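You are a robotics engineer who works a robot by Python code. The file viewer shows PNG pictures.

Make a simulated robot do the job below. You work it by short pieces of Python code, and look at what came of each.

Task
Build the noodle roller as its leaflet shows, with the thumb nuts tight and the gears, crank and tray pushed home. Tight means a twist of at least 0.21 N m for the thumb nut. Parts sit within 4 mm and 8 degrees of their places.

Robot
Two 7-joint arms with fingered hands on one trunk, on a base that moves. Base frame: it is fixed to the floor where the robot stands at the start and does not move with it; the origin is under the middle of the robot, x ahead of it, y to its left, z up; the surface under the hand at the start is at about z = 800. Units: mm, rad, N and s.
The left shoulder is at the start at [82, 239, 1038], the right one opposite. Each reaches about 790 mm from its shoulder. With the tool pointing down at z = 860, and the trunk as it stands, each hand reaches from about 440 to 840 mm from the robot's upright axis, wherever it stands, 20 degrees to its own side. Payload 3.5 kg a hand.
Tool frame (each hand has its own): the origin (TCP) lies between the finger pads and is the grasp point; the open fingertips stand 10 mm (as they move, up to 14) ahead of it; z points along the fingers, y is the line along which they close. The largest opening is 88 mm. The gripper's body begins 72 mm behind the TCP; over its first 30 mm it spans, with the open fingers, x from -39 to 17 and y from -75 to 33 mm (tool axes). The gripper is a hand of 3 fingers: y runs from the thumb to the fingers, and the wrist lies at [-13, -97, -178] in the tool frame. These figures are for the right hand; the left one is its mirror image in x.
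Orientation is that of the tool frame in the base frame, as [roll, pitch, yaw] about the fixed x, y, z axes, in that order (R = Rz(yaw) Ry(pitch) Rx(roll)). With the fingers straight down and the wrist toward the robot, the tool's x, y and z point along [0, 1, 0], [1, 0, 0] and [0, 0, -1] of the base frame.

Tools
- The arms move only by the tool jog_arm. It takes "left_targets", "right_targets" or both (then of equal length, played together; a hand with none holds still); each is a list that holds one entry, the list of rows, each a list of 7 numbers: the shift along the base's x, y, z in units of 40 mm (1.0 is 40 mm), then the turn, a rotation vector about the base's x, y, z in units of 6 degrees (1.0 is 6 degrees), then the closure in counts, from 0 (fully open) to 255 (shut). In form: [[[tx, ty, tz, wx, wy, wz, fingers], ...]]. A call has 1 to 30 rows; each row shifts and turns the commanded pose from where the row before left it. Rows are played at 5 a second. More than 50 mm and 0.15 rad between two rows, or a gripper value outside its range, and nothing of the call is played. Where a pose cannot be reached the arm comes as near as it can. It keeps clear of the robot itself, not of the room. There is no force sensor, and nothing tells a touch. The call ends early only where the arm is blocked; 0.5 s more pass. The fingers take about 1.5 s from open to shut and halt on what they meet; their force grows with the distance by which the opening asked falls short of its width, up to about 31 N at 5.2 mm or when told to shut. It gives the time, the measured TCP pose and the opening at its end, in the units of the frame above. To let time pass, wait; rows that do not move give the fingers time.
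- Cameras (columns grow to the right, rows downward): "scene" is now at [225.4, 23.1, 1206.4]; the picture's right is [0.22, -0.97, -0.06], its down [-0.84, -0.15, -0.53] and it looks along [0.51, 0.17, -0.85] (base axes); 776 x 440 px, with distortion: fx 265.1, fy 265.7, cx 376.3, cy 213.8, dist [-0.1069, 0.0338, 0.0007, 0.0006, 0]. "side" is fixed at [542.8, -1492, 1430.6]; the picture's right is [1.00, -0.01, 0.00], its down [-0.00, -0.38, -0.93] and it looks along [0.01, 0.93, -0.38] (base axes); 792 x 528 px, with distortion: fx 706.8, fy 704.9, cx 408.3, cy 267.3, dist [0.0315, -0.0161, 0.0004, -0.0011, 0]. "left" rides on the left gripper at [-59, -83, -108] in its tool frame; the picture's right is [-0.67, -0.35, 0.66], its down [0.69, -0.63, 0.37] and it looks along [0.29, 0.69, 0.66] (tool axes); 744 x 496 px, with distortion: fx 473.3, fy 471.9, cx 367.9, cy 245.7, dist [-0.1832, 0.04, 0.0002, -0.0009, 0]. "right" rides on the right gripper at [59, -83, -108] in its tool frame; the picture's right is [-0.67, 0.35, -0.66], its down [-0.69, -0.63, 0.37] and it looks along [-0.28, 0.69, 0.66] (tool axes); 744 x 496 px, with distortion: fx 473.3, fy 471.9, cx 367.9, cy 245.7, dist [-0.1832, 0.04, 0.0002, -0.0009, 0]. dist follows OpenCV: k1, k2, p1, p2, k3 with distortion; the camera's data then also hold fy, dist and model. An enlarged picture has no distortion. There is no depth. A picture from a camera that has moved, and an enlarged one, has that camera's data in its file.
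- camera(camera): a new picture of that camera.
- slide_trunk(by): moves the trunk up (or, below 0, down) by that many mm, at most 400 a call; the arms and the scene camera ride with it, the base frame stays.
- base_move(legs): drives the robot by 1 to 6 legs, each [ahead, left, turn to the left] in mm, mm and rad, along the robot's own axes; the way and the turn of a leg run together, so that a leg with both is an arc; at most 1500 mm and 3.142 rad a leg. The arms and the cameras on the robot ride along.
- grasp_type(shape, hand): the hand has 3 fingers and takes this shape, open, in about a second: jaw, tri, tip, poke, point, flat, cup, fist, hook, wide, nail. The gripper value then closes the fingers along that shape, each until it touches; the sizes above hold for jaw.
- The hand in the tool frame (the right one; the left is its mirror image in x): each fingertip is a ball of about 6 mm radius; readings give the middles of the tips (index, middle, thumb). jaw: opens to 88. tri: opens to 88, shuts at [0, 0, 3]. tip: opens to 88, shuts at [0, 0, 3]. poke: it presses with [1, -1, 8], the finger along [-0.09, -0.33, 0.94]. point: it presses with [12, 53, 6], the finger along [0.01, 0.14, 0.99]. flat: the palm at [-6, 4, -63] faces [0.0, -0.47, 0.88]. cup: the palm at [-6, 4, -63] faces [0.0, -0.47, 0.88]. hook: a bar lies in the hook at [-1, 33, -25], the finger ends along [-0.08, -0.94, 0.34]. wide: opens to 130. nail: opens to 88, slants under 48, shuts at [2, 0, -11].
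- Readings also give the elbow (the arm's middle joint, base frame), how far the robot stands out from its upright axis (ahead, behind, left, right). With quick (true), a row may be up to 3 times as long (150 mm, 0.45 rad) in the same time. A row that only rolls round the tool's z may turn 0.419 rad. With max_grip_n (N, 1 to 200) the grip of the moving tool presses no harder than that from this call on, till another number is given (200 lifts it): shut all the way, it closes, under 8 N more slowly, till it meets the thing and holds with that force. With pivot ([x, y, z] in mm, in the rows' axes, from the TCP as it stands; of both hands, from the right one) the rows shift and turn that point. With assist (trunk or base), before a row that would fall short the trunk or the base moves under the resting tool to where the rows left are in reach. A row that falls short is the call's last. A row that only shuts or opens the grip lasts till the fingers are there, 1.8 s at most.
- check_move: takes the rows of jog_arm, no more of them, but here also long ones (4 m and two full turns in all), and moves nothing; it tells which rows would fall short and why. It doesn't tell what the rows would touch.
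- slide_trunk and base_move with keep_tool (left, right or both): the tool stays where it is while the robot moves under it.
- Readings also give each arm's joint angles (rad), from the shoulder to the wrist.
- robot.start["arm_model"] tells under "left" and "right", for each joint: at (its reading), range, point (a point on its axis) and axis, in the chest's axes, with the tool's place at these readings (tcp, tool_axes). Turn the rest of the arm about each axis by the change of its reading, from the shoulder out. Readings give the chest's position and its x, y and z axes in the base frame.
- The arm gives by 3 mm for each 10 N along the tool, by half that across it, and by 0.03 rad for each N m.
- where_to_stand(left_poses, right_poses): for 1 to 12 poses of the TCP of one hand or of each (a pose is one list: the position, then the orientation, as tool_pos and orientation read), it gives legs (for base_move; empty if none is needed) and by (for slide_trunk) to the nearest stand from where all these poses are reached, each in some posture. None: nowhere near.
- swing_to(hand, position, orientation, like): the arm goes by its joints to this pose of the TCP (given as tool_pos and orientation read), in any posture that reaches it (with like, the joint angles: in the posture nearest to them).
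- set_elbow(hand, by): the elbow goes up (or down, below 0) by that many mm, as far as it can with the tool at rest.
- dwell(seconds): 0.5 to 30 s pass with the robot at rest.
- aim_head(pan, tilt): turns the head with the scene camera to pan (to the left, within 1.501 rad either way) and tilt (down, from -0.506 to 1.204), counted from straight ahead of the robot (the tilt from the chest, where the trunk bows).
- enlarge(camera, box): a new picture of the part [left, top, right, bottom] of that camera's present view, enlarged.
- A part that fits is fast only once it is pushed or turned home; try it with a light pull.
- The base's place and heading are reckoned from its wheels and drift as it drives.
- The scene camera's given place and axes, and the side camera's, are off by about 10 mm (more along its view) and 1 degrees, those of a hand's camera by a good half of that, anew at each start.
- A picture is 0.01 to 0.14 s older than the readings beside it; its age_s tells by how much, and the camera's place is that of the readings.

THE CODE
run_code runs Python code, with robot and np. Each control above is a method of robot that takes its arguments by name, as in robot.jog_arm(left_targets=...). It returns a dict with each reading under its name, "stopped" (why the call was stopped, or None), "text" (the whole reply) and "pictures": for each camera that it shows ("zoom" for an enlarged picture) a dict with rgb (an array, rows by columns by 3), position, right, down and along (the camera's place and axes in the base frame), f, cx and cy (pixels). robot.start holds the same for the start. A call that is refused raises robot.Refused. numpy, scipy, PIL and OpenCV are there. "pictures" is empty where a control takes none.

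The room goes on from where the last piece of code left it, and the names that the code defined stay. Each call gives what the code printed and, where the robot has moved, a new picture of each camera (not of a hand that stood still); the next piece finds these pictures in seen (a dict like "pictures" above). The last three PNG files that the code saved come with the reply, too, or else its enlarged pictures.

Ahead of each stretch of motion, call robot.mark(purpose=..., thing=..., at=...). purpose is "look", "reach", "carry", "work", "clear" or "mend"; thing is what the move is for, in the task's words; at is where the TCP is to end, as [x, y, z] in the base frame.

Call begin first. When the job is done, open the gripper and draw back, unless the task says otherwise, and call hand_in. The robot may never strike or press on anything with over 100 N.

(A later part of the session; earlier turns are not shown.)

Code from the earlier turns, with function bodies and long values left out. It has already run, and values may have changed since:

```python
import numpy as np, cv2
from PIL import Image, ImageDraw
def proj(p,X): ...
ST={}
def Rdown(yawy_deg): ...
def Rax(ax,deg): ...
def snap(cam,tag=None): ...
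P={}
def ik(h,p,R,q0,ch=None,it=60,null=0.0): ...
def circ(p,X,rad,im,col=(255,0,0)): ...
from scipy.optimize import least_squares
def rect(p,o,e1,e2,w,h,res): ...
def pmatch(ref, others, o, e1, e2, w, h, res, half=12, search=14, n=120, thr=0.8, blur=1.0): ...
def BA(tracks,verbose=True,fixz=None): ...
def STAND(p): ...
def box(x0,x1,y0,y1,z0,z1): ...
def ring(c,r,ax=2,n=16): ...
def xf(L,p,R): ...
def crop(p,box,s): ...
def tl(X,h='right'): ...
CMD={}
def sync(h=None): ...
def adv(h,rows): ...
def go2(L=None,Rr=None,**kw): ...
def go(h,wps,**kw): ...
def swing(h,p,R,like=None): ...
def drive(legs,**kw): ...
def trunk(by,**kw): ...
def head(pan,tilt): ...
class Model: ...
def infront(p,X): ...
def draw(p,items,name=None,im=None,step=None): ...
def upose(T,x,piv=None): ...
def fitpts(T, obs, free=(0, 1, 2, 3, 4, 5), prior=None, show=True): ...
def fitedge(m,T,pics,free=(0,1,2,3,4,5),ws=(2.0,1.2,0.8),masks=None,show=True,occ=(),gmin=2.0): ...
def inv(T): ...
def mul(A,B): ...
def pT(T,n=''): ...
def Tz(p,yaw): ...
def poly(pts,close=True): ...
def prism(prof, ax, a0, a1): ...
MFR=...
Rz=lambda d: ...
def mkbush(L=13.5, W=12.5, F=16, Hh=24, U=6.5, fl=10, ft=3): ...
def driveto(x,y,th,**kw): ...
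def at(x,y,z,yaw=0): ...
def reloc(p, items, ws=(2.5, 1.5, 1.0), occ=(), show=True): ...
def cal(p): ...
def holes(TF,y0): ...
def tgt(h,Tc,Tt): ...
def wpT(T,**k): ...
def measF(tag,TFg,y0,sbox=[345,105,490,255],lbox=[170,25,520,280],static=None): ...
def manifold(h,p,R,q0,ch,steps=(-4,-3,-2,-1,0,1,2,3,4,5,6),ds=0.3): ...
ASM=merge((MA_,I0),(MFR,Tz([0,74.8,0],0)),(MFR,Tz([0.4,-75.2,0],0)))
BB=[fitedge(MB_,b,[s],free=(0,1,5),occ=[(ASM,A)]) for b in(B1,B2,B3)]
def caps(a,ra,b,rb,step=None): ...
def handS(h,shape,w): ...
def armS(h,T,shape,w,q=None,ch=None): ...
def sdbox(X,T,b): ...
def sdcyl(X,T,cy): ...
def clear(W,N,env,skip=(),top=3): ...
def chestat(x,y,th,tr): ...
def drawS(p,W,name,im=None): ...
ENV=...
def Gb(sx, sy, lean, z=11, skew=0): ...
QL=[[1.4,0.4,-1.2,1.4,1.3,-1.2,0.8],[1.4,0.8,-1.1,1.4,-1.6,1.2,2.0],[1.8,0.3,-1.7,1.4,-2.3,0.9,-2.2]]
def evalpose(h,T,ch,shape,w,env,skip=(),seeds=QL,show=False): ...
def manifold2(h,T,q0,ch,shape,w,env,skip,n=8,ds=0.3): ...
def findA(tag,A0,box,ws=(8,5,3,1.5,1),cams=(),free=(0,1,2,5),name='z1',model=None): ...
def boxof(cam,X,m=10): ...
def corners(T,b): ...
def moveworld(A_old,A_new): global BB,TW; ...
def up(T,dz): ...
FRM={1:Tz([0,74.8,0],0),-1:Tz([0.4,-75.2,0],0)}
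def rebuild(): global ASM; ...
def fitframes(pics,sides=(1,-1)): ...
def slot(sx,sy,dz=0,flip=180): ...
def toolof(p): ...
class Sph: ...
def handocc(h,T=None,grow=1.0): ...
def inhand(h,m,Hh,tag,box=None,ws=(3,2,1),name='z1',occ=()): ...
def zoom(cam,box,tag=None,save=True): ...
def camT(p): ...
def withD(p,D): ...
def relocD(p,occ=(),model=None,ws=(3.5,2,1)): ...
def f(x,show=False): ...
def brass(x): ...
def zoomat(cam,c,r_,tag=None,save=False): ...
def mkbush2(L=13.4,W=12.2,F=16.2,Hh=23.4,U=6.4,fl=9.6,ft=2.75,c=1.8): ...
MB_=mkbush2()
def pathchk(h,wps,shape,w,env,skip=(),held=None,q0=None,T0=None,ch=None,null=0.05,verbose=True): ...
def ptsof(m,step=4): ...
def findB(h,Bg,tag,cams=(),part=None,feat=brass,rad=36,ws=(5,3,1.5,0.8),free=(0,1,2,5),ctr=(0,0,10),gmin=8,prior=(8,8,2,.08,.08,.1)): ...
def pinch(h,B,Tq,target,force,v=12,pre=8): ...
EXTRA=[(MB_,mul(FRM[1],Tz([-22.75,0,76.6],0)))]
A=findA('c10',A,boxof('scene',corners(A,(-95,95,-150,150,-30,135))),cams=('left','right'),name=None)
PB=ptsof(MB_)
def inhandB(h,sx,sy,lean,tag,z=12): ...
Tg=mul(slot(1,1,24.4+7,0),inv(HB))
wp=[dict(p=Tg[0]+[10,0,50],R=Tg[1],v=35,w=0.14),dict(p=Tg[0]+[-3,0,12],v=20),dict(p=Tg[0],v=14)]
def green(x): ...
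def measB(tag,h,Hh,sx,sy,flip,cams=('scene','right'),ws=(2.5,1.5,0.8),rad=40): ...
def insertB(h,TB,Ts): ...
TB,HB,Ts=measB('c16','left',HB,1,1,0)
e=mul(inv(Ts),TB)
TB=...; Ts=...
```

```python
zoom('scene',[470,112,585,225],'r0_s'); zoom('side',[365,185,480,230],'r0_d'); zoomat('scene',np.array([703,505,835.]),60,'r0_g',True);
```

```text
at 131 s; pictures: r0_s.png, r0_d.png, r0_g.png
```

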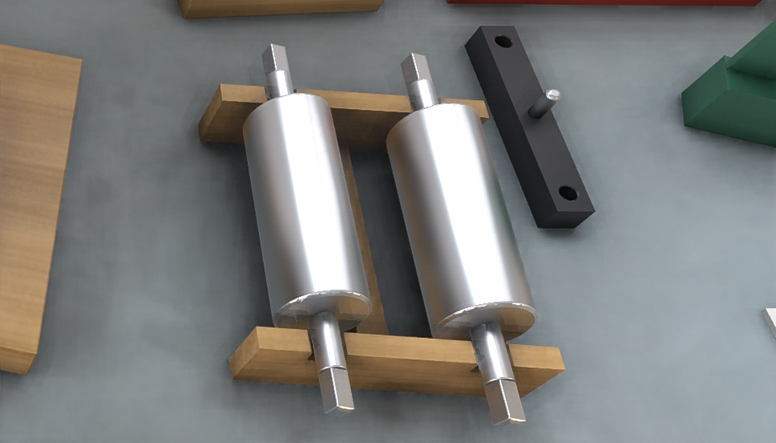

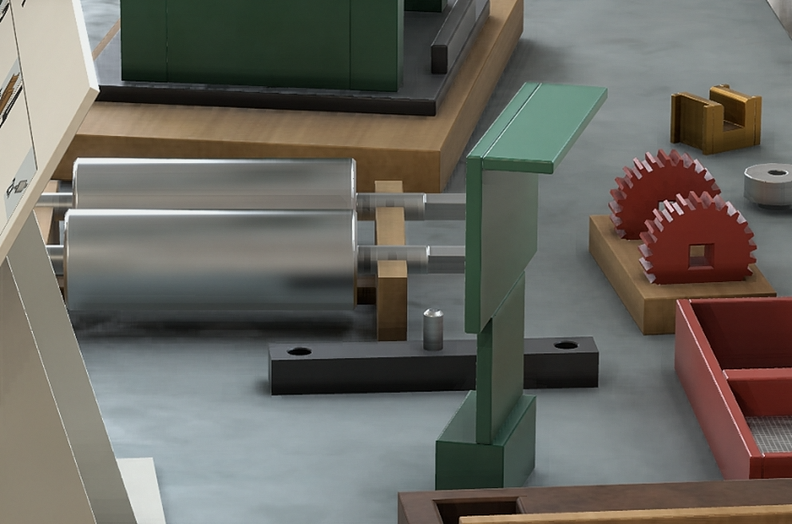

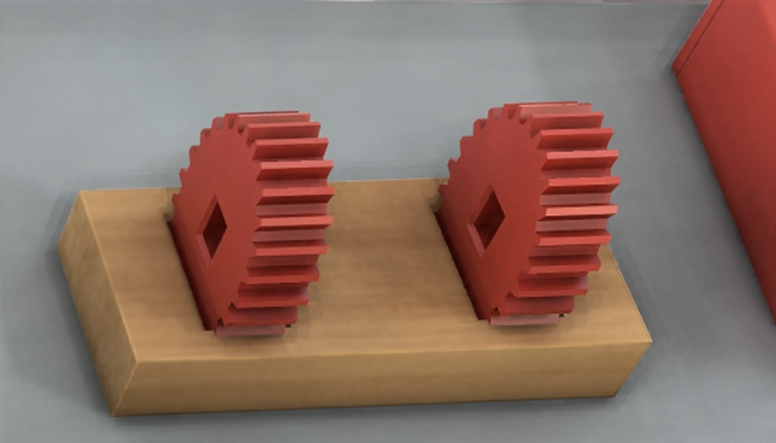

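```python
EXTRA.append((MB_,mul(FRM[1],Tz([22.75,0,76.6],0)))); rebuild()
def sideD(tag='sdw'):
    z=zoom('side',[372,120,450,200],tag,False); T1=fitedge(ASM,A,[z],ws=(10,6,3,2),free=(0,1,2,5),show=True); return mul(A,inv(T1))
Dd=sideD(); pT(Dd); d=withD(P['r0_d'],Dd); draw(withD(P['sdw'],Dd),[(ASM,A)],'z1')
s=cal(P['r0_s'])
def mkroll(Rr=21,Lb=59.5,Ls=89,Lt=107,rs=5.5,q=4.3):
    E=ring([0,Lb,0],Rr-0.6,1,32)+ring([0,-Lb,0],Rr-0.6,1,32)+ring([0,Ls,0],rs,1)+ring([0,-Ls,0],rs,1); bx=[(-q,q,Ls,Lt,-q,q),(-q,q,-Lt,-Ls,-q,q)]
    return Model(bx,E+box(*bx[0])+box(*bx[1]),[(1,(0,0,0),Rr,-Lb,Lb),(1,(0,0,0),rs,Lb,Ls),(1,(0,0,0),rs,-Ls,-Lb)])
def f(x):
    T1=Tz([x[0],x[1],x[2]],x[3]); T2=Tz([x[4],x[5],x[2]],x[6]); Rr,Lb,Ls,Lt,q=x[7:]; g=lambda T,X:T[0]+T[1]@np.array(X)
    ob=[(s,(326,412),g(T1,(-q,-Lt,q))),(s,(354,408),g(T1,(q,-Lt,q))),(s,(264,44),g(T1,(-q,Lt,q))),(s,(285,47),g(T1,(q,Lt,q))),(s,(497,424),g(T2,(-q,-Lt,q))),(s,(525,421),g(T2,(q,-Lt,q))),(s,(404,53),g(T2,(-q,Lt,q))),(s,(425,56),g(T2,(q,Lt,q))),
     (s,(334,370),g(T1,(0,-Ls,5.5))),(s,(502,380),g(T2,(0,-Ls,5.5))),(s,(280,71),g(T1,(0,Ls,5.5))),(s,(327,291),g(T1,(0,-Lb,Rr))),(s,(495,302),g(T2,(0,-Lb,Rr))),
     (d,(357,260),g(T2,(0,Lb,0))),(d,(65,258),g(T2,(0,-Lb,0))),(d,(428,260),g(T2,(0,Ls,0))),(d,(356,206),g(T1,(0,Lb,0))),(d,(425,206),g(T1,(0,Ls,0)))]
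    r=[(proj(p,X)[0]-uv)*np.linalg.norm(X-p['position'])/p['f'] for p,uv,X in ob]
    rr=(312-210)/2*np.linalg.norm(T2[0]-d['position'])/d['f']*((T2[0]-d['position'])@d['along'])/np.linalg.norm(T2[0]-d['position'])
    return np.r_[np.ravel(r),(Rr-rr)*3]
so=least_squares(f,[510,525,838,-90,510,452,-90,21,60,89,107,4.3],loss='soft_l1'); print(so.x.round(2),np.abs(so.fun).round(1))
x=so.x; MR=mkroll(x[7],x[8],x[9],x[10],5.5,x[11]); RL=[Tz(x[:3],x[3]),Tz([x[4],x[5],x[2]],x[6])]
draw(s,[(MR,t) for t in RL],'z2'); draw(d,[(MR,t) for t in RL],'z3');
```

```text
edges: ['sdw n1709 in0.45']
 [-20.2 -11.    4.6] rpy deg [ 0.   0.  -1.1]
[513.38 522.22 828.48 -89.91 513.13 447.18 -89.96  21.24  56.41  87.85 109.95   6.01] [ 0.2  1.1  0.2  2.   0.3  0.5  0.5  0.4  0.1  0.2  0.2  2.6  0.5  1.2  0.5  0.2  1.2  1.3  1.9  0.4  0.2  3.6  5.8  0.3  5.8  0.7  1.3  1.3 10.9  0.5  2.9
  1.6  0.7  0.4  0.8  0.7  0.4]
at 131 s; pictures: z1.png, z2.png, z3.png
```

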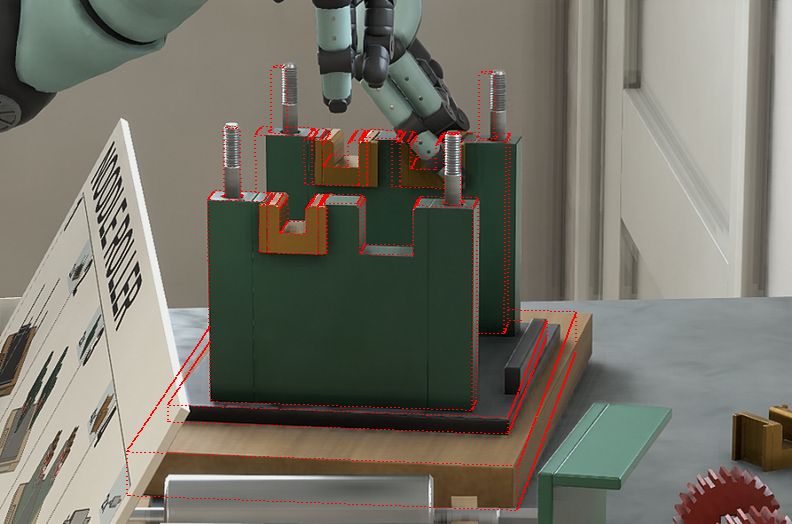

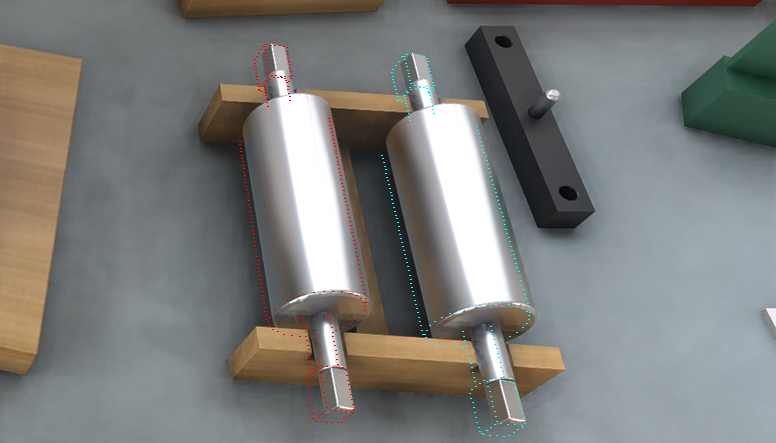

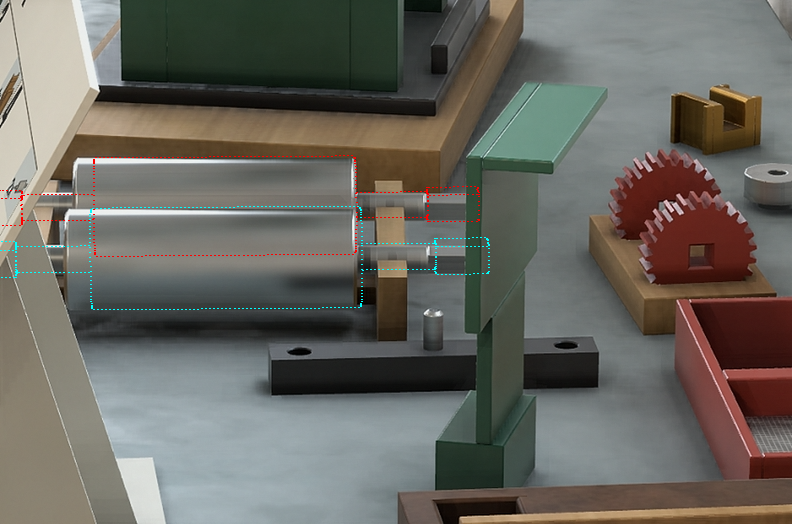

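```python
z=P['sdw']; SDP=[((232,125),(-54,-74.8,135.4)),((453,132),(54,-74.8,135.4)),((289,63),(-54,74.8,135.4)),((498,70),(54,74.8,135.4)),((511,419),(84.5,-94.5,0)),((517,464),(95,-150,-8.5)),((592,316),(95,150,-8.5))]
T1=fitpts(A,[(z,uv,X) for uv,X in SDP],free=(0,1,2,5),prior=(30,8,3,1,1,.03)); A_SIDE=fitedge(ASM,T1,[z],free=(0,1,2,5),ws=(2,1),prior=(3,3,1,1,1,.02)); pT(A_SIDE); Dd=mul(A,inv(A_SIDE)); d=withD(P['r0_d'],Dd)
def f(x):
    T1=Tz([x[0],x[1],x[2]],x[3]); T2=Tz([x[4],x[5],x[2]],x[6]); Rr,Lb,Ls,Lt,q=x[7:]; g=lambda T,X:T[0]+T[1]@np.array(X)
    ob=[(s,(338,406),g(T1,(-q,-Lt,q))),(s,(354,407),g(T1,(q,-Lt,q))),(s,(271,44),g(T1,(-q,Lt,q))),(s,(285,46),g(T1,(q,Lt,q))),(s,(510,419),g(T2,(-q,-Lt,q))),(s,(525,420),g(T2,(q,-Lt,q))),(s,(412,53),g(T2,(-q,Lt,q))),(s,(425,55),g(T2,(q,Lt,q))),
     (s,(326,412),g(T1,(-q,-Lt,-q))),(s,(497,424),g(T2,(-q,-Lt,-q))),(s,(334,370),g(T1,(0,-Ls,5.5))),(s,(502,380),g(T2,(0,-Ls,5.5))),(s,(280,71),g(T1,(0,Ls,5.5))),
     (d,(357,260),g(T2,(0,Lb,0))),(d,(65,258),g(T2,(0,-Lb,0))),(d,(428,260),g(T2,(0,Ls,0))),(d,(356,206),g(T1,(0,Lb,0))),(d,(425,206),g(T1,(0,Ls,0)))]
    r=[(proj(p,X)[0]-uv)*np.linalg.norm(X-p['position'])/p['f'] for p,uv,X in ob]
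    return np.r_[np.ravel(r),(Rr-21.3)*3]
so=least_squares(f,[510,525,838,-90,510,452,-90,21,60,89,107,4.3],loss='soft_l1'); print(so.x.round(2),np.abs(so.fun).round(1))
x=so.x; MR=mkroll(x[7],x[8],x[9],x[10],5.6,x[11]); RL=[Tz(x[:3],x[3]),Tz([x[4],x[5],x[2]],x[6])]
RL=[fitedge(MR,t,[s,d],free=(0,1,2,5),ws=(2,1)) for t in RL]; [pT(t) for t in RL]
draw(s,[(MR,t) for t in RL],'z2'); draw(d,[(MR,t) for t in RL],'z3');
```

```text
pt residual mm [1.  1.  0.2 0.1 0.7 2.2 1.4]
  edges: ['sdw n1952 in0.68']
 [551.6 804.7 828.6] rpy deg [  0.   0. -10.]
[515.84 519.66 829.31 -89.75 516.5  443.32 -89.76  21.3   61.08  90.82 109.44   3.78] [1.3 0.1 0.8 0.2 0.5 0.4 0.6 0.2 1.2 0.5 0.  0.4 0.4 0.4 0.3 0.3 0.5 0.6 0.2 0.6 2.6 0.9 3.9 0.1 2.1 1.6 0.1 0.2 0.3 0.4 0.  0.1 0.2 0.3 0.3 0.3 0. ]
  edges: ['r0_s n195 in0.55', 'r0_d n212 in0.57']
  edges: ['r0_s n191 in0.46', 'r0_d n240 in0.54']
 [515.8 519.7 828.5] rpy deg [  0.    0.  -89.9]
 [516.6 443.6 828.4] rpy deg [  0.    0.  -89.9]
at 131 s; pictures: z2.png, z3.png
```

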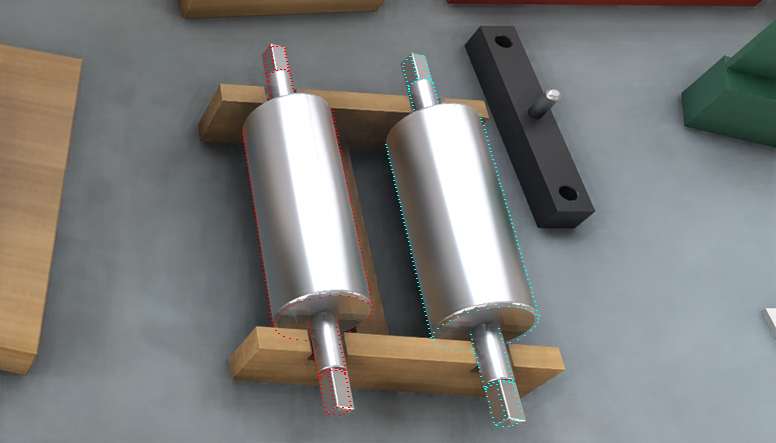

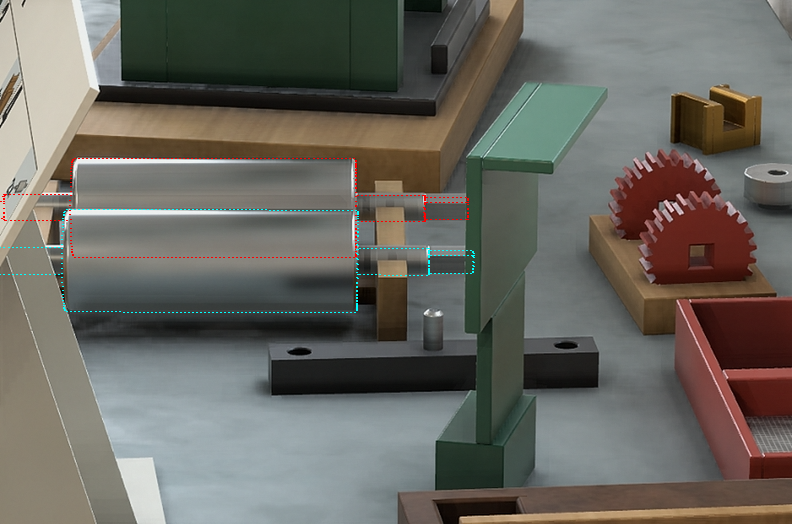

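```python
MR=mkroll(21.3,60.5,90.5,109.3,5.6,4.0)
CRAD=Model([(-66,66,-81,-69,-28,1),(-66,66,69,81,-28,1),(-7,7,-75,75,-28,-14)]); ENV.pop('rollers',None)
ENV['cradle']=(CRAD,((RL[0][0]+RL[1][0])/2,RL[0][1])); ENV['R0']=(MR,RL[0]); ENV['R1']=(MR,RL[1])
ENV['guard']=(Model([(-15,40,-50,50,0,135)]),Tz([625,250,800],4)); ENV['cap1']=(Model([(-66,66,-11,11,0,25)]),Tz([612,378,800],4))
def Gr(lean,sx=1):
    # TCP in the roller frame; tool y along sx*part x; lean>0: wrist sinks toward the thumb side
    R=Rdown(0 if sx>0 else 180); R=Rax(R[:,0],-lean)@R if False else Rax(np.cross([0,0,1],R[:,1]),-lean)@R
    return -2.5*R[:,2]+R[:,0]*(-1.5),R
G=Gr(30); print(G[1][:,2],G[1]@[13,-97,-178])
ZR=76.6+9.6+5.6
def rseat(sx,dz=0,roll=0): return mul(at(sx*22.75,0,ZR+dz),(np.zeros(3),Rax([0,1,0],roll)))
tests={'B3':(mul(BB[2],Gb(-1,1,-25)),'tip',40,'B3'),'B3_BR':(mul(slot(1,-1,0,0),Gb(1,-1,-19)),'tip',30,'B3'),'B3_BRup':(mul(slot(1,-1,60,0),Gb(1,-1,-19)),'tip',30,'B3'),
 'R0':(mul(RL[0],Gr(0)),'jaw',54,'R0'),'R0pl':(mul(rseat(1),Gr(0)),'jaw',54,'R0'),'R0up':(mul(rseat(1,70),Gr(0)),'jaw',54,'R0'),'R1':(mul(RL[1],Gr(-25)),'jaw',54,'R1'),'R1pl':(mul(rseat(-1),Gr(64)),'jaw',54,'R1'),'R1up':(mul(rseat(-1,70),Gr(64)),'jaw',54,'R1')}
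for y,tr in[(540,16),(470,16),(420,16)]:
    ch=chestat(-9+(728-y)*0.078,y,0.078,tr); print('stand',y,tr)
    for k,(T,shp,w,ex) in tests.items():
        env={kk:v for kk,v in ENV.items() if kk!=ex and not(ex=='R1' and kk=='R0')}
        q,e,m,el=ik('left',T[0],T[1],QL[0],ch,it=50,null=0.2); W,N=armS('left',T,shp,w,q,ch)
        print('  %-7s'%k,q.round(2),'m %.2f e %.0f'%(m,e),el.round(),clear(W,N,env,[('asm',['itip','ttip'])],2))
```

```text
[ 0.5    0.    -0.866] [-173.004   13.     105.653]
stand 540 16
  B3      [ 1.45  0.59 -0.9   0.89  1.47 -0.97 -0.42] m 0.85 e 0 [376. 871. 984.] [(-5.6, 'asm', 'forearm'), (4.5, 'table', 'itip')]
  B3_BR   [ 1.32  0.99 -0.69  1.65  2.2  -1.51 -0.62] m 0.66 e 0 [ 318.  982. 1008.] [(10.7, 'asm', 'index'), (112.1, 'table', 'itip')]
  B3_BRup [ 1.44  1.   -0.65  1.61  2.31 -1.65 -0.51] m 0.55 e 0 [ 328.  975. 1036.] [(33.1, 'asm', 'index'), (154.4, 'tray', 'upper')]
  R0      [ 1.42  0.53 -0.95  1.53  1.92 -1.4  -0.1 ] m 0.93 e 0 [375. 856. 965.] [(-18.0, 'asm', 'forearm'), (7.2, 'cradle', 'mtip')]
  R0pl    [ 1.48  1.28 -0.99  1.94  1.6  -1.43  1.25] m 0.57 e 0 [ 279. 1022. 1075.] [(50.4, 'asm', 'mtip'), (116.0, 'table', 'mtip')]
  R0up    [ 1.65  1.3  -0.99  1.88  1.8  -1.55  1.23] m 0.63 e 0 [ 281. 1016. 1111.] [(62.8, 'asm', 'mtip'), (180.9, 'sill', 'middle')]
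  R1      [ 1.73  0.11 -1.11  1.03  1.95 -1.75  0.13] m 0.51 e 0 [ 388.  706. 1018.] [(7.0, 'table', 'mtip'), (15.0, 'cap1', 'middle')]
  R1pl    [ 0.31  0.99 -0.34  2.35 -0.46 -0.77  1.66] m 0.16 e 0 [ 114. 1029.  870.] [(24.7, 'tray', 'forearm'), (42.1, 'table', 'forearm')]
  R1up    [ 0.45  1.14 -0.27  2.46 -0.11 -0.94  1.63] m 0.06 e 0 [ 145. 1052.  919.] [(61.4, 'asm', 'thumb'), (64.4, 'spindle', 'cam')]
stand 470 16
  B3      [ 1.39  0.71 -0.83  0.9   1.58 -1.   -0.58] m 0.87 e 0 [366. 838. 981.] [(4.5, 'table', 'itip'), (13.1, 'asm', 'forearm')]
  B3_BR   [ 1.21  1.11 -0.58  1.62  2.33 -1.61 -0.73] m 0.54 e 0 [ 292.  941. 1007.] [(10.7, 'asm', 'index'), (112.1, 'table', 'itip')]
  B3_BRup [ 1.34  1.12 -0.55  1.58  2.43 -1.74 -0.62] m 0.43 e 0 [ 303.  936. 1034.] [(33.1, 'asm', 'index'), (138.4, 'spindle', 'upper')]
  R0      [ 1.34  0.73 -0.92  1.66  2.01 -1.41 -0.17] m 0.85 e 0 [358. 846. 968.] [(-12.3, 'asm', 'forearm'), (7.2, 'cradle', 'mtip')]
  R0pl    [ 1.36  1.44 -0.91  1.91  1.67 -1.3   1.01] m 0.61 e 0 [ 241.  979. 1080.] [(50.4, 'asm', 'mtip'), (116.0, 'table', 'mtip')]
  R0up    [ 1.53  1.45 -0.9   1.85  1.86 -1.46  1.01] m 0.67 e 0 [ 245.  973. 1108.] [(62.8, 'asm', 'mtip'), (159.3, 'spindle', 'upper')]
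  R1      [ 1.67  0.36 -1.17  1.34  2.01 -1.72  0.18] m 0.76 e 0 [ 403.  714. 1020.] [(7.0, 'table', 'mtip'), (15.0, 'cap1', 'middle')]
  R1pl    [ 0.1   1.01 -0.06  2.27 -0.54 -0.47  1.69] m 0.24 e 0 [ 69. 969. 882.] [(33.2, 'tray', 'forearm'), (51.6, 'asm', 'mtip')]
  R1up    [ 0.16  1.25  0.02  2.37 -0.23 -0.64  1.74] m 0.14 e 0 [  90. 1001.  948.] [(61.4, 'asm', 'thumb'), (64.4, 'spindle', 'cam')]
stand 420 16
  B3      [ 1.35  0.76 -0.75  0.86  1.65 -1.04 -0.72] m 0.82 e 0 [360. 805. 979.] [(4.5, 'table', 'itip'), (18.5, 'asm', 'cam')]
  B3_BR   [ 1.14  1.16 -0.49  1.56  2.41 -1.7  -0.81] m 0.45 e 0 [ 277.  906. 1005.] [(10.7, 'asm', 'index'), (112.1, 'table', 'itip')]
  B3_BRup [ 1.27  1.18 -0.49  1.52  2.52 -1.82 -0.69] m 0.35 e 0 [ 288.  902. 1034.] [(33.1, 'asm', 'index'), (117.3, 'spindle', 'upper')]
  R0      [ 1.28  0.86 -0.89  1.72  2.09 -1.42 -0.25] m 0.78 e 0 [341. 832. 972.] [(-5.0, 'asm', 'forearm'), (7.2, 'cradle', 'mtip')]
  R0pl    [ 1.28  1.53 -0.87  1.85  1.74 -1.22  0.82] m 0.67 e 0 [ 217.  941. 1087.] [(50.4, 'asm', 'mtip'), (116.0, 'table', 'mtip')]
  R0up    [ 1.44  1.54 -0.84  1.79  1.92 -1.4   0.83] m 0.73 e 0 [ 222.  936. 1109.] [(62.8, 'asm', 'mtip'), (148.3, 'spindle', 'upper')]
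  R1      [ 1.65  0.53 -1.19  1.5   2.03 -1.69  0.16] m 0.83 e 0 [ 403.  714. 1025.] [(7.0, 'table', 'mtip'), (15.0, 'cap1', 'middle')]
  R1pl    [ 0.    0.98  0.12  2.19 -0.59 -0.24  1.67] m 0.33 e 0 [ 48. 915. 880.] [(34.6, 'tray', 'forearm'), (51.6, 'asm', 'mtip')]
  R1up    [-0.01  1.24  0.22  2.27 -0.32 -0.41  1.75] m 0.24 e 0 [ 61. 951. 950.] [(61.4, 'asm', 'thumb'), (64.4, 'spindle', 'cam')]
at 131 s; pictures: none, as the robot has not moved
```

```python
QR=[1.5,1.0,-1.3,1.6,-1.6,1.5,1.5]
tests={'R1':(mul(RL[1],Gr(-22,-1)),'R1'),'R1up':(up(mul(RL[1],Gr(-22,-1)),200),'R1'),'R1plup':(mul(rseat(1,70),Gr(-22,-1)),'R1'),'R1pl':(mul(rseat(1),Gr(-22,-1)),'R1'),
 'R0':(mul(RL[0],Gr(25,-1)),'R0'),'R0up':(up(mul(RL[0],Gr(25,-1)),200),'R0'),'R0plup':(mul(rseat(-1,70),Gr(-64,-1)),'R0'),'R0pl':(mul(rseat(-1),Gr(-64,-1)),'R0')}
for y,tr in[(728,16),(800,16),(870,16),(800,100)]:
    ch=chestat(-9+(728-y)*0.078,y,0.078,tr); print('stand',y,tr); q=QR
    for k,(T,ex) in tests.items():
        env={kk:v for kk,v in ENV.items() if kk!=ex and not(ex=='R0' and kk=='R1')}
        if ex=='R0': env['R1']=(MR,rseat(1))
        q,e,m,el=ik('right',T[0],T[1],QR,ch,it=50,null=0.2); W,N=armS('right',T,'jaw',52,q,ch)
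        print('  %-7s'%k,q.round(2),'m %.2f e %.0f'%(m,e),el.round(),clear(W,N,env,[],3))
```

```text
stand 728 16
  R1      [ 1.48  1.45 -1.31  1.75 -1.68  1.42  1.81] m 0.76 e 0 [ 300.  260. 1088.] [(-5.5, 'R0', 'middle'), (-3.7, 'cradle', 'mtip'), (8.9, 'table', 'mtip')]
  R1up    [ 1.99  1.5  -1.39  1.6  -1.67  1.96  1.6 ] m 0.90 e 0 [ 291.  276. 1168.] [(103.5, 'leaflet', 'forearm'), (120.2, 'posts', 'upper'), (165.9, 'R0', 'mtip')]
  R1plup  [ 2.22  0.35 -1.68  0.73 -1.56  2.16  0.3 ] m 0.69 e 0 [ 390.  592. 1172.] [(64.9, 'asm', 'mtip'), (104.1, 'posts', 'upper'), (141.4, 'spindle', 'upper')]
  R1pl    [ 2.1   0.37 -1.63  0.86 -1.57  1.97  0.46] m 0.78 e 0 [ 404.  577. 1137.] [(41.9, 'asm', 'middle'), (87.7, 'posts', 'upper'), (104.2, 'table', 'mtip')]
  R0      [ 0.97  1.38 -0.88  1.6  -0.88  1.2   1.29] m 0.92 e 0 [ 273.  243. 1013.] [(-28.6, 'leaflet', 'forearm'), (-8.4, 'posts', 'forearm'), (-3.7, 'cradle', 'ttip')]
  R0up    [ 1.38  1.56 -0.87  1.62 -0.87  1.44  1.56] m 0.90 e 0 [ 271.  243. 1101.] [(28.7, 'leaflet', 'forearm'), (88.6, 'posts', 'upper'), (166.8, 'R1', 'mtip')]
  R0plup  [ 2.36  0.54 -1.65  1.66 -1.99  1.65  1.32] m 0.61 e 0 [ 375.  547. 1225.] [(44.4, 'R1', 'mtip'), (52.5, 'asm', 'middle'), (123.4, 'posts', 'upper')]
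  R0pl    [ 2.27  0.48 -1.74  1.7  -2.06  1.53  1.49] m 0.70 e 0 [ 389.  558. 1194.] [(15.7, 'R1', 'ttip'), (45.3, 'asm', 'middle'), (83.8, 'table', 'mtip')]
stand 800 16
  R1      [ 1.41  1.54 -1.29  1.63 -1.62  1.46  1.56] m 0.89 e 0 [ 270.  316. 1092.] [(-5.5, 'R0', 'middle'), (-3.7, 'cradle', 'mtip'), (8.9, 'table', 'mtip')]
  R1up    [ 1.98  1.58 -1.43  1.47 -1.72  2.05  1.34] m 0.81 e 0 [ 266.  333. 1165.] [(122.2, 'leaflet', 'forearm'), (124.0, 'posts', 'upper'), (158.0, 'spindle', 'upper')]
  R1plup  [ 2.2   0.61 -1.67  1.02 -1.56  2.09  0.35] m 0.77 e 0 [ 392.  588. 1185.] [(64.9, 'asm', 'mtip'), (107.9, 'posts', 'upper'), (139.4, 'spindle', 'upper')]
  R1pl    [ 2.06  0.61 -1.63  1.12 -1.58  1.93  0.48] m 0.90 e 0 [ 406.  577. 1147.] [(41.9, 'asm', 'middle'), (91.1, 'posts', 'upper'), (104.2, 'table', 'mtip')]
  R0      [ 0.97  1.44 -0.93  1.42 -0.84  1.43  1.04] m 1.10 e 0 [ 258.  308. 1028.] [(-3.7, 'cradle', 'ttip'), (-1.7, 'posts', 'forearm'), (5.1, 'leaflet', 'forearm')]
  R0up    [ 1.37  1.62 -0.92  1.44 -0.89  1.68  1.31] m 0.95 e 0 [ 250.  308. 1108.] [(43.5, 'leaflet', 'forearm'), (98.7, 'posts', 'upper'), (150.7, 'spindle', 'upper')]
  R0plup  [ 2.32  0.77 -1.65  1.87 -2.05  1.65  1.31] m 0.64 e 0 [ 371.  547. 1225.] [(44.4, 'R1', 'mtip'), (52.5, 'asm', 'middle'), (123.5, 'posts', 'upper')]
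  R0pl    [ 2.23  0.71 -1.75  1.92 -2.14  1.53  1.48] m 0.60 e 0 [ 387.  558. 1196.] [(15.7, 'R1', 'ttip'), (45.3, 'asm', 'middle'), (83.8, 'table', 'mtip')]
stand 870 16
  R1      [ 1.37  1.58 -1.3   1.45 -1.57  1.52  1.3 ] m 0.98 e 0 [ 253.  380. 1093.] [(-5.5, 'R0', 'middle'), (-3.7, 'cradle', 'mtip'), (8.9, 'table', 'mtip')]
  R1up    [ 2.    1.61 -1.51  1.28 -1.78  2.15  1.06] m 0.72 e 0 [ 253.  398. 1164.] [(125.9, 'posts', 'upper'), (127.0, 'leaflet', 'ttip'), (155.9, 'spindle', 'upper')]
  R1plup  [ 2.18  0.8  -1.68  1.17 -1.59  2.09  0.3 ] m 0.77 e 0 [ 381.  599. 1189.] [(64.9, 'asm', 'mtip'), (118.9, 'posts', 'upper'), (141.8, 'spindle', 'upper')]
  R1pl    [ 2.04  0.81 -1.64  1.26 -1.61  1.93  0.42] m 0.93 e 0 [ 393.  588. 1151.] [(41.9, 'asm', 'middle'), (100.7, 'posts', 'upper'), (104.2, 'table', 'mtip')]
  R0      [ 1.02  1.45 -1.02  1.16 -0.88  1.7   0.79] m 1.12 e 0 [ 256.  379. 1032.] [(-3.7, 'cradle', 'ttip'), (1.8, 'posts', 'forearm'), (8.6, 'table', 'ttip')]
  R0up    [ 1.42  1.62 -1.03  1.18 -1.    1.98  1.04] m 0.89 e 0 [ 247.  379. 1111.] [(59.4, 'leaflet', 'forearm'), (100.6, 'posts', 'upper'), (140.5, 'spindle', 'upper')]
  R0plup  [ 2.26  1.   -1.64  2.03 -2.11  1.66  1.24] m 0.48 e 0 [ 354.  548. 1215.] [(44.4, 'R1', 'mtip'), (52.5, 'asm', 'middle'), (128.0, 'posts', 'upper')]
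  R0pl    [ 2.17  0.94 -1.74  2.08 -2.22  1.54  1.41] m 0.44 e 0 [ 371.  557. 1188.] [(15.7, 'R1', 'ttip'), (45.3, 'asm', 'middle'), (83.8, 'table', 'mtip')]
stand 800 100
  R1      [ 1.22  1.29 -1.37  1.37 -1.6   1.3   1.51] m 1.14 e 0 [ 275.  340. 1134.] [(-5.5, 'R0', 'middle'), (-3.7, 'cradle', 'mtip'), (8.9, 'table', 'mtip')]
  R1up    [ 1.65  1.46 -1.42  1.43 -1.63  1.76  1.41] m 1.08 e 0 [ 256.  336. 1227.] [(127.0, 'leaflet', 'ttip'), (165.9, 'R0', 'mtip'), (173.9, 'guard', 'ttip')]
  R1plup  [ 1.92  0.45 -1.67  0.84 -1.58  1.96  0.31] m 0.81 e 0 [ 374.  608. 1219.] [(64.9, 'asm', 'mtip'), (174.2, 'table', 'mtip'), (180.6, 'posts', 'upper')]
  R1pl    [ 1.79  0.42 -1.65  0.85 -1.61  1.83  0.38] m 0.81 e 0 [ 379.  607. 1177.] [(41.9, 'asm', 'middle'), (104.2, 'table', 'mtip'), (157.1, 'posts', 'upper')]
  R0      [ 0.91  1.13 -1.04  1.04 -0.94  1.52  0.84] m 1.00 e 0 [ 264.  347. 1060.] [(-3.7, 'cradle', 'ttip'), (8.6, 'table', 'ttip'), (20.4, 'posts', 'forearm')]
  R0up    [ 1.17  1.43 -1.    1.31 -0.91  1.61  1.17] m 1.14 e 0 [ 246.  317. 1160.] [(58.6, 'leaflet', 'forearm'), (152.6, 'posts', 'forearm'), (166.8, 'R1', 'mtip')]
  R0plup  [ 2.08  0.64 -1.8   1.79 -2.12  1.42  1.45] m 0.73 e 0 [ 359.  567. 1277.] [(44.4, 'R1', 'mtip'), (52.5, 'asm', 'middle'), (153.8, 'table', 'mtip')]
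  R0pl    [ 1.98  0.55 -1.88  1.76 -2.22  1.33  1.59] m 0.64 e 0 [ 371.  581. 1239.] [(15.7, 'R1', 'ttip'), (45.3, 'asm', 'middle'), (83.8, 'table', 'mtip')]
at 131 s; pictures: none, as the robot has not moved
```

```python
tests={'R0':(mul(RL[0],Gr(0,-1)),'R0'),'R0up':(up(mul(RL[0],Gr(0,-1)),180),'R0'),'mid':(mul(at(-10,-90,200,30),Gr(-45,-1)),'R0'),'R0plup':(mul(rseat(1,70),Gr(-90,-1)),'R0'),'R0pl':(mul(rseat(1),Gr(-90,-1)),'R0'),
 'R1':(mul(RL[1],Gr(0,-1)),'R1'),'R1up':(up(mul(RL[1],Gr(0,-1)),180),'R1'),'R1plup':(mul(rseat(-1,70),Gr(-90,-1)),'R1'),'R1pl':(mul(rseat(-1),Gr(-90,-1)),'R1'),'R1out':(mul(mul(rseat(-1),Tz([-45,0,0],0)),Gr(-90,-1)),'R1')}
for y,tr in[(728,16),(728,100),(800,60),(650,120)]:
    ch=chestat(-9+(728-y)*0.078,y,0.078,tr); print('stand',y,tr); q=QR
    for k,(T,ex) in tests.items():
        env={kk:v for kk,v in ENV.items() if kk!=ex and not(ex=='R1' and kk=='R0')}
        if ex=='R1': env['R0']=(MR,rseat(1))
        q,e,m,el=ik('right',T[0],T[1],QR if k in('R0','R1') else q,ch,it=50,null=0.2); W,N=armS('right',T,'jaw',52,q,ch)
        print('  %-7s'%k,q.round(2),'m %.2f e %.0f'%(m,e),el.round(),clear(W,N,env,[],3))
```

```text
stand 728 16
  R0      [ 1.29  1.4  -1.11  1.74 -1.35  1.2   1.76] m 0.77 e 0 [ 300.  258. 1056.] [(8.5, 'cradle', 'ttip'), (9.7, 'leaflet', 'forearm'), (12.9, 'R1', 'ttip')]
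  R0up    [ 1.69  1.49 -1.11  1.67 -1.32  1.6   1.77] m 0.84 e 0 [ 297.  266. 1130.] [(68.7, 'leaflet', 'forearm'), (101.0, 'posts', 'upper'), (155.7, 'asm', 'middle')]
  mid     [ 2.24  0.95 -1.47  1.75 -1.76  1.8   0.42] m 0.72 e 0 [ 371.  420. 1214.] [(42.0, 'asm', 'mtip'), (120.8, 'posts', 'upper'), (160.6, 'leaflet', 'upper')]
  R0plup  [ 2.46  0.43 -1.92  1.74 -2.35  1.57  1.66] m 0.51 e 0 [ 360.  581. 1236.] [(44.3, 'asm', 'middle'), (128.5, 'posts', 'upper'), (138.0, 'table', 'middle')]
  R0pl    [ 2.38  0.32 -2.03  1.72 -2.42  1.5   1.84] m 0.45 e 0 [ 370.  606. 1203.] [(33.8, 'asm', 'palm'), (68.0, 'table', 'middle'), (115.2, 'tray', 'palm')]
  R1      [ 1.21  1.51 -1.09  1.63 -1.25  1.31  1.48] m 0.88 e 0 [ 271.  239. 1067.] [(-24.0, 'leaflet', 'forearm'), (7.2, 'cradle', 'mtip'), (20.6, 'table', 'mtip')]
  R1up    [ 1.62  1.6  -1.09  1.56 -1.32  1.75  1.51] m 0.95 e 0 [ 268.  247. 1130.] [(58.1, 'leaflet', 'forearm'), (108.5, 'posts', 'upper'), (155.4, 'guard', 'ttip')]
  R1plup  [ 2.51  0.39 -1.88  1.84 -2.34  1.65  1.73] m 0.46 e 0 [ 348.  594. 1247.] [(31.6, 'R0', 'mtip'), (45.8, 'asm', 'middle'), (132.3, 'posts', 'upper')]
  R1pl    [ 2.43  0.27 -1.99  1.83 -2.41  1.58  1.92] m 0.46 e 0 [ 358.  622. 1214.] [(27.3, 'R0', 'mtip'), (37.0, 'asm', 'middle'), (68.0, 'table', 'middle')]
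  R1out   [ 2.48  0.22 -1.94  1.9  -2.38  1.66  1.99] m 0.48 e 0 [ 344.  640. 1221.] [(39.1, 'asm', 'middle'), (64.2, 'tray', 'palm'), (67.8, 'R0', 'mtip')]
stand 728 100
  R0      [ 1.11  1.16 -1.19  1.47 -1.36  1.13  1.6 ] m 1.05 e 0 [ 293.  285. 1095.] [(8.5, 'cradle', 'ttip'), (12.9, 'R1', 'ttip'), (20.7, 'table', 'mtip')]
  R0up    [ 1.44  1.34 -1.18  1.58 -1.32  1.42  1.7 ] m 0.93 e 0 [ 285.  274. 1187.] [(96.7, 'leaflet', 'forearm'), (155.7, 'asm', 'middle'), (158.7, 'R1', 'ttip')]
  mid     [ 1.99  0.85 -1.57  1.72 -1.8   1.57  0.5 ] m 0.79 e 0 [ 358.  427. 1268.] [(42.0, 'asm', 'mtip'), (161.3, 'spindle', 'middle'), (183.3, 'posts', 'middle')]
  R0plup  [ 2.2   0.25 -2.06  1.58 -2.41  1.4   1.83] m 0.46 e 0 [ 344.  611. 1274.] [(44.3, 'asm', 'middle'), (138.0, 'table', 'middle'), (165.6, 'tray', 'palm')]
  R0pl    [ 2.08  0.14 -2.14  1.49 -2.48  1.36  1.95] m 0.38 e 0 [ 351.  629. 1225.] [(33.8, 'asm', 'palm'), (68.0, 'table', 'middle'), (115.2, 'tray', 'palm')]
  R1      [ 1.06  1.25 -1.17  1.36 -1.27  1.25  1.35] m 1.16 e 0 [ 272.  265. 1104.] [(-11.7, 'leaflet', 'forearm'), (7.2, 'cradle', 'mtip'), (20.6, 'table', 'mtip')]
  R1up    [ 1.38  1.45 -1.17  1.48 -1.29  1.55  1.45] m 1.04 e 0 [ 259.  254. 1190.] [(71.3, 'leaflet', 'cam'), (155.4, 'guard', 'ttip'), (179.6, 'posts', 'upper')]
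  R1plup  [ 2.26  0.21 -2.04  1.7  -2.4   1.47  1.92] m 0.46 e 0 [ 332.  625. 1287.] [(31.6, 'R0', 'mtip'), (45.8, 'asm', 'middle'), (138.0, 'table', 'middle')]
  R1pl    [ 2.14  0.09 -2.13  1.61 -2.48  1.44  2.04] m 0.38 e 0 [ 339.  646. 1238.] [(27.3, 'R0', 'mtip'), (37.0, 'asm', 'middle'), (68.0, 'table', 'middle')]
  R1out   [ 2.2   0.04 -2.1   1.71 -2.46  1.52  2.11] m 0.40 e 0 [ 325.  665. 1246.] [(39.1, 'asm', 'middle'), (64.2, 'tray', 'palm'), (67.8, 'R0', 'mtip')]
stand 800 60
  R0      [ 1.14  1.36 -1.14  1.49 -1.27  1.27  1.43] m 1.02 e 0 [ 271.  325. 1086.] [(8.5, 'cradle', 'ttip'), (12.9, 'R1', 'ttip'), (20.7, 'table', 'mtip')]
  R0up    [ 1.51  1.51 -1.15  1.51 -1.3   1.64  1.49] m 1.00 e 0 [ 261.  324. 1163.] [(104.4, 'leaflet', 'forearm'), (146.8, 'posts', 'upper'), (155.7, 'asm', 'middle')]
  mid     [ 2.05  1.11 -1.5   1.85 -1.81  1.71  0.35] m 0.66 e 0 [ 337.  434. 1234.] [(42.0, 'asm', 'mtip'), (161.3, 'spindle', 'middle'), (165.4, 'posts', 'upper')]
  R0plup  [ 2.3   0.56 -2.03  1.89 -2.52  1.48  1.8 ] m 0.34 e 0 [ 357.  603. 1267.] [(44.3, 'asm', 'middle'), (138.0, 'table', 'middle'), (165.6, 'tray', 'palm')]
  R0pl    [ 2.2   0.43 -2.13  1.84 -2.61  1.43  1.97] m 0.25 e 0 [ 371.  631. 1229.] [(33.8, 'asm', 'palm'), (68.0, 'table', 'middle'), (115.2, 'tray', 'palm')]
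  R1      [ 1.11  1.42 -1.15  1.31 -1.22  1.42  1.15] m 1.15 e 0 [ 258.  316. 1092.] [(6.0, 'leaflet', 'forearm'), (7.2, 'cradle', 'mtip'), (20.6, 'table', 'mtip')]
  R1up    [ 1.49  1.57 -1.19  1.34 -1.32  1.81  1.21] m 1.00 e 0 [ 246.  316. 1166.] [(71.3, 'leaflet', 'cam'), (152.9, 'posts', 'upper'), (155.4, 'guard', 'ttip')]
  R1plup  [ 2.36  0.52 -2.01  2.01 -2.51  1.57  1.88] m 0.35 e 0 [ 348.  618. 1280.] [(31.6, 'R0', 'mtip'), (45.8, 'asm', 'middle'), (138.0, 'table', 'middle')]
  R1pl    [ 2.26  0.38 -2.13  1.96 -2.61  1.52  2.07] m 0.26 e 0 [ 361.  651. 1242.] [(27.3, 'R0', 'mtip'), (37.0, 'asm', 'middle'), (68.0, 'table', 'middle')]
  R1out   [ 2.32  0.3  -2.1   2.06 -2.58  1.6   2.16] m 0.28 e 0 [ 348.  676. 1251.] [(39.1, 'asm', 'middle'), (64.2, 'tray', 'palm'), (67.8, 'R0', 'mtip')]
stand 650 120
  R0      [ 1.14  0.97 -1.25  1.45 -1.46  1.02  1.8 ] m 1.07 e 0 [ 320.  248. 1096.] [(5.9, 'leaflet', 'forearm'), (8.5, 'cradle', 'ttip'), (12.9, 'R1', 'ttip')]
  R0up    [ 1.46  1.17 -1.24  1.61 -1.37  1.26  1.92] m 0.90 e 0 [ 317.  230. 1198.] [(88.3, 'leaflet', 'forearm'), (155.7, 'asm', 'middle'), (158.7, 'R1', 'ttip')]
  mid     [ 1.99  0.58 -1.61  1.51 -1.76  1.51  0.56] m 0.95 e 0 [ 369.  426. 1281.] [(42.0, 'asm', 'mtip'), (161.3, 'spindle', 'middle'), (183.3, 'posts', 'middle')]
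  R0plup  [ 2.11 -0.02 -2.04  1.19 -2.29  1.39  1.7 ] m 0.38 e 0 [ 322.  596. 1247.] [(44.3, 'asm', 'middle'), (138.0, 'table', 'middle'), (165.6, 'tray', 'palm')]
  R0pl    [ 1.95 -0.12 -2.1   1.07 -2.38  1.36  1.76] m 0.28 e 0 [ 322.  606. 1190.] [(33.8, 'asm', 'palm'), (68.0, 'table', 'middle'), (115.2, 'tray', 'palm')]
  R1      [ 1.07  1.1  -1.2   1.41 -1.36  1.11  1.58] m 1.10 e 0 [ 295.  214. 1105.] [(-31.8, 'leaflet', 'forearm'), (7.2, 'cradle', 'mtip'), (20.6, 'table', 'mtip')]
  R1up    [ 1.38  1.31 -1.19  1.58 -1.32  1.37  1.7 ] m 0.94 e 0 [ 286.  197. 1199.] [(71.3, 'leaflet', 'cam'), (155.4, 'guard', 'ttip'), (181.4, 'cradle', 'mtip')]
  R1plup  [ 2.18 -0.05 -2.02  1.32 -2.29  1.46  1.79] m 0.35 e 0 [ 309.  607. 1262.] [(31.6, 'R0', 'mtip'), (45.8, 'asm', 'middle'), (138.0, 'table', 'middle')]
  R1pl    [ 2.02 -0.15 -2.1   1.2  -2.38  1.43  1.86] m 0.25 e 0 [ 312.  618. 1206.] [(27.3, 'R0', 'mtip'), (37.0, 'asm', 'middle'), (68.0, 'table', 'middle')]
  R1out   [ 2.08 -0.2  -2.07  1.31 -2.37  1.51  1.93] m 0.21 e 0 [ 298.  632. 1217.] [(39.1, 'asm', 'middle'), (64.2, 'tray', 'palm'), (67.8, 'R0', 'mtip')]
at 131 s; pictures: none, as the robot has not moved
```

```python
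import os
import inspect,types
s=snap('scene','c0'); Image.fromarray(s['rgb']).resize((1552,880),Image.LANCZOS).save('a.png')
s=snap('left','c0l'); Image.fromarray(s['rgb']).save('b.png')
s=snap('right','c0r'); Image.fromarray(s['rgb']).save('c.png')
print(ST); print(CMD)
print(list(ENV.keys())); pT(A,'A'); [pT(b,'BB') for b in BB]
```

```text
{'stopped': None, 'taken': '', 'time_s': 130.6, 'left_tool_pos': [590.0, 854.6, 921.2], 'left_orientation': [-3.124, -0.561, -0.222], 'left_width': 17.5, 'left_shape': 'tip', 'left_fingertips': [[0.2, 15.3, 2.7], [6.7, -2.8, -48.7], [-0.8, -18.3, 2.1]], 'left_joint angles': [1.176, 0.648, -0.36, 1.635, 1.869, -1.703, -0.67], 'left_elbow': [316.7, 1102.3, 933.1], 'right_tool_pos': [537.4, 571.1, 1021.0], 'right_orientation': [-3.14, -0.008, 3.021], 'right_width': 42.8, 'right_shape': 'jaw', 'right_fingertips': [[4.3, 28.2, 3.2], [-9.5, 28.8, 3.5], [-0.1, -29.5, 2.4]], 'right_joint angles': [1.653, 1.332, -0.962, 1.66, -1.478, 1.574, 2.063], 'right_elbow': [328.3, 292.2, 1114.0], 'trunk travel left (down, up)': [-141.0, 314.0], 'robot x, y, heading': [-8.6, 728.5, 0.08], 'stands out': [623.0, 235.0, 426.0, 528.0], 'chest position': [42.3, 730.8, 1057.3], 'chest axes': [[0.9629, 0.075, -0.2594], [-0.0776, 0.997, 0.0002], [0.2586, 0.0199, 0.9658]], 'head pan, tilt': [0.0, 0.85], '4.11 times; it has an f, cx and cy of its own': '', '9.71 times; it has an f, cx and cy of its own': '', '1.56 times; it has an f, cx and cy of its own': '', '3.29 times; it has an f, cx and cy of its own': '', '3.54 times; it has an f, cx and cy of its own': '', '3.92 times; it has an f, cx and cy of its own': '', "right joints allow a turn about the tool's z of": [0.524, -5.411], '5.41 times; it has an f, cx and cy of its own': '', '1.83 times; it has an f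, cx and cy of its own': '', '11.25 times; it has an f, cx and cy of its own': '', '4.90 times; it has an f, cx and cy of its own': '', '1.40 times; it has an f, cx and cy of its own': '', '2.63 times; it has an f, cx and cy of its own': '', '2.67 times; it has an f, cx and cy of its own': '', '1.68 times; it has an f, cx and cy of its own': '', '4.56 times; it has an f, cx and cy of its own': '', '8.04 times; it has an f, cx and cy of its own': '', '2.70 times; it has an f, cx and cy of its own': '', '5.42 times; it has an f, cx and cy of its own': '', '3.60 times; it has an f, cx and cy of its own': '', '7.46 times; it has an f, cx and cy of its own': '', 'right hand out of reach, approached as far as the arm can': 'row 14 (row 14: joint 5 at its end (1 is at the shoulder); short by 22.0 mm and 0.0 rad)', "left joints allow a turn about the tool's z of": [3.491, -2.443], '3.87 times; it has an f, cx and cy of its own': '', '3.01 times; it has an f, cx and cy of its own': '', '3.51 times; it has an f, cx and cy of its own': '', '4.55 times; it has an f, cx and cy of its own': '', '8.74 times; it has an f, cx and cy of its own': '', '8.70 times; it has an f, cx and cy of its own': '', '15.43 times; it has an f, cx and cy of its own': '', '1.48 times; it has an f, cx and cy of its own': '', '2.20 times; it has an f, cx and cy of its own': '', '2.18 times; it has an f, cx and cy of its own': '', '1.11 times; it has an f, cx and cy of its own': '', '3.76 times; it has an f, cx and cy of its own': '', '1.84 times; it has an f, cx and cy of its own': '', '6.71 times; it has an f, cx and cy of its own': '', '2.86 times; it has an f, cx and cy of its own': '', '1.82 times; it has an f, cx and cy of its own': '', '5.24 times; it has an f, cx and cy of its own': '', '5.71 times;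 it has an f, cx and cy of its own': '', '2.16 times; it has an f, cx and cy of its own': '', '4.62 times; it has an f, cx and cy of its own': '', '3.95 times; it has an f, cx and cy of its own': '', '3.99 times; it has an f, cx and cy of its own': '', '2.84 times; it has an f, cx and cy of its own': '', '1.65 times; it has an f, cx and cy of its own': '', '9.09 times; it has an f, cx and cy of its own': '', '14.53 times; it has an f, cx and cy of its own': '', '3.28 times; it has an f, cx and cy of its own': '', '3.13 times; it has an f, cx and cy of its own': '', '2.36 times; it has an f, cx and cy of its own': '', '2.53 times; it has an f, cx and cy of its own': '', '2.12 times; it has an f, cx and cy of its own': '', '4.38 times; it has an f, cx and cy of its own': '', '3.07 times; it has an f, cx and cy of its own': '', '2.10 times; it has an f, cx and cy of its own': '', '0.99 times; it has an f, cx and cy of its own': '', '1.79 times; it has an f, cx and cy of its own': '', '1.87 times; it has an f, cx and cy of its own': '', '1.69 times; it has an f, cx and cy of its own': '', '11.62 times; it has an f, cx and cy of its own': '', '6.57 times; it has an f, cx and cy of its own': '', '3.77 times; it has an f, cx and cy of its own': '', '2.68 times; it has an f, cx and cy of its own': '', '10.17 times; it has an f, cx and cy of its own': '', '5.76 times; it has an f, cx and cy of its own': '', '10.67 times; it has an f, cx and cy of its own': '', '6.06 times; it has an f, cx and cy of its own': '', '2.85 times; it has an f, cx and cy of its own': '', '2.09 times; it has an f, cx and cy of its own': '', '2.71 times; it has an f, cx and cy of its own': '', '9.67 times; it has an f, cx and cy of its own': '', '1.49 times; it has an f, cx and cy of its own': '', '4.61 times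; it has an f, cx and cy of its own': '', '2.74 times; it has an f, cx and cy of its own': '', '10.31 times; it has an f, cx and cy of its own': '', '4.94 times; it has an f, cx and cy of its own': '', '2.52 times; it has an f, cx and cy of its own': '', '14.32 times; it has an f, cx and cy of its own': '', '2.54 times; it has an f, cx and cy of its own': '', '3.17 times; it has an f, cx and cy of its own': '', '10.69 times; it has an f, cx and cy of its own': '', '2.04 times; it has an f, cx and cy of its own': '', '6.38 times; it has an f, cx and cy of its own': '', '9.08 times; it has an f, cx and cy of its own': '', '5.40 times; it has an f, cx and cy of its own': '', '2.05 times; it has an f, cx and cy of its own': '', '9.36 times; it has an f, cx and cy of its own': '', '5.56 times; it has an f, cx and cy of its own': '', '3.66 times; it has an f, cx and cy of its own': '', '6.89 times; it has an f, cx and cy of its own': '', '9.50 times; it has an f, cx and cy of its own': '', '6.54 times; it has an f, cx and cy of its own': ''}
{'left': (array([588.489, 853.616, 921.73 ]), array([[ 0.827, -0.213,  0.52 ],
       [-0.192, -0.977, -0.096],
       [ 0.528, -0.021, -0.849]])), 'right': (array([ 537.8,  570.7, 1021.9]), array([[-0.993,  0.12 , -0.008],
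       [ 0.12 ,  0.993,  0.002],
       [ 0.008,  0.001, -1.   ]]))}
['asm', 'table', 'wall', 'sill', 'B3', 'nutD', 'gears', 'posts', 'spindle', 'leaflet', 'tray', 'cradle', 'R0', 'R1', 'guard', 'cap1']
A [544.  788.6 832. ] rpy deg [ 0.  0. -9.]
BB [708.9 888.4 801. ] rpy deg [  0.    0.  -90.2]
BB [739.2 827.3 801. ] rpy deg [0.  0.  0.2]
BB [746.  724.8 801. ] rpy deg [   0.     0.  -145.5]
at 131 s; pictures: a.png, b.png, c.png
```

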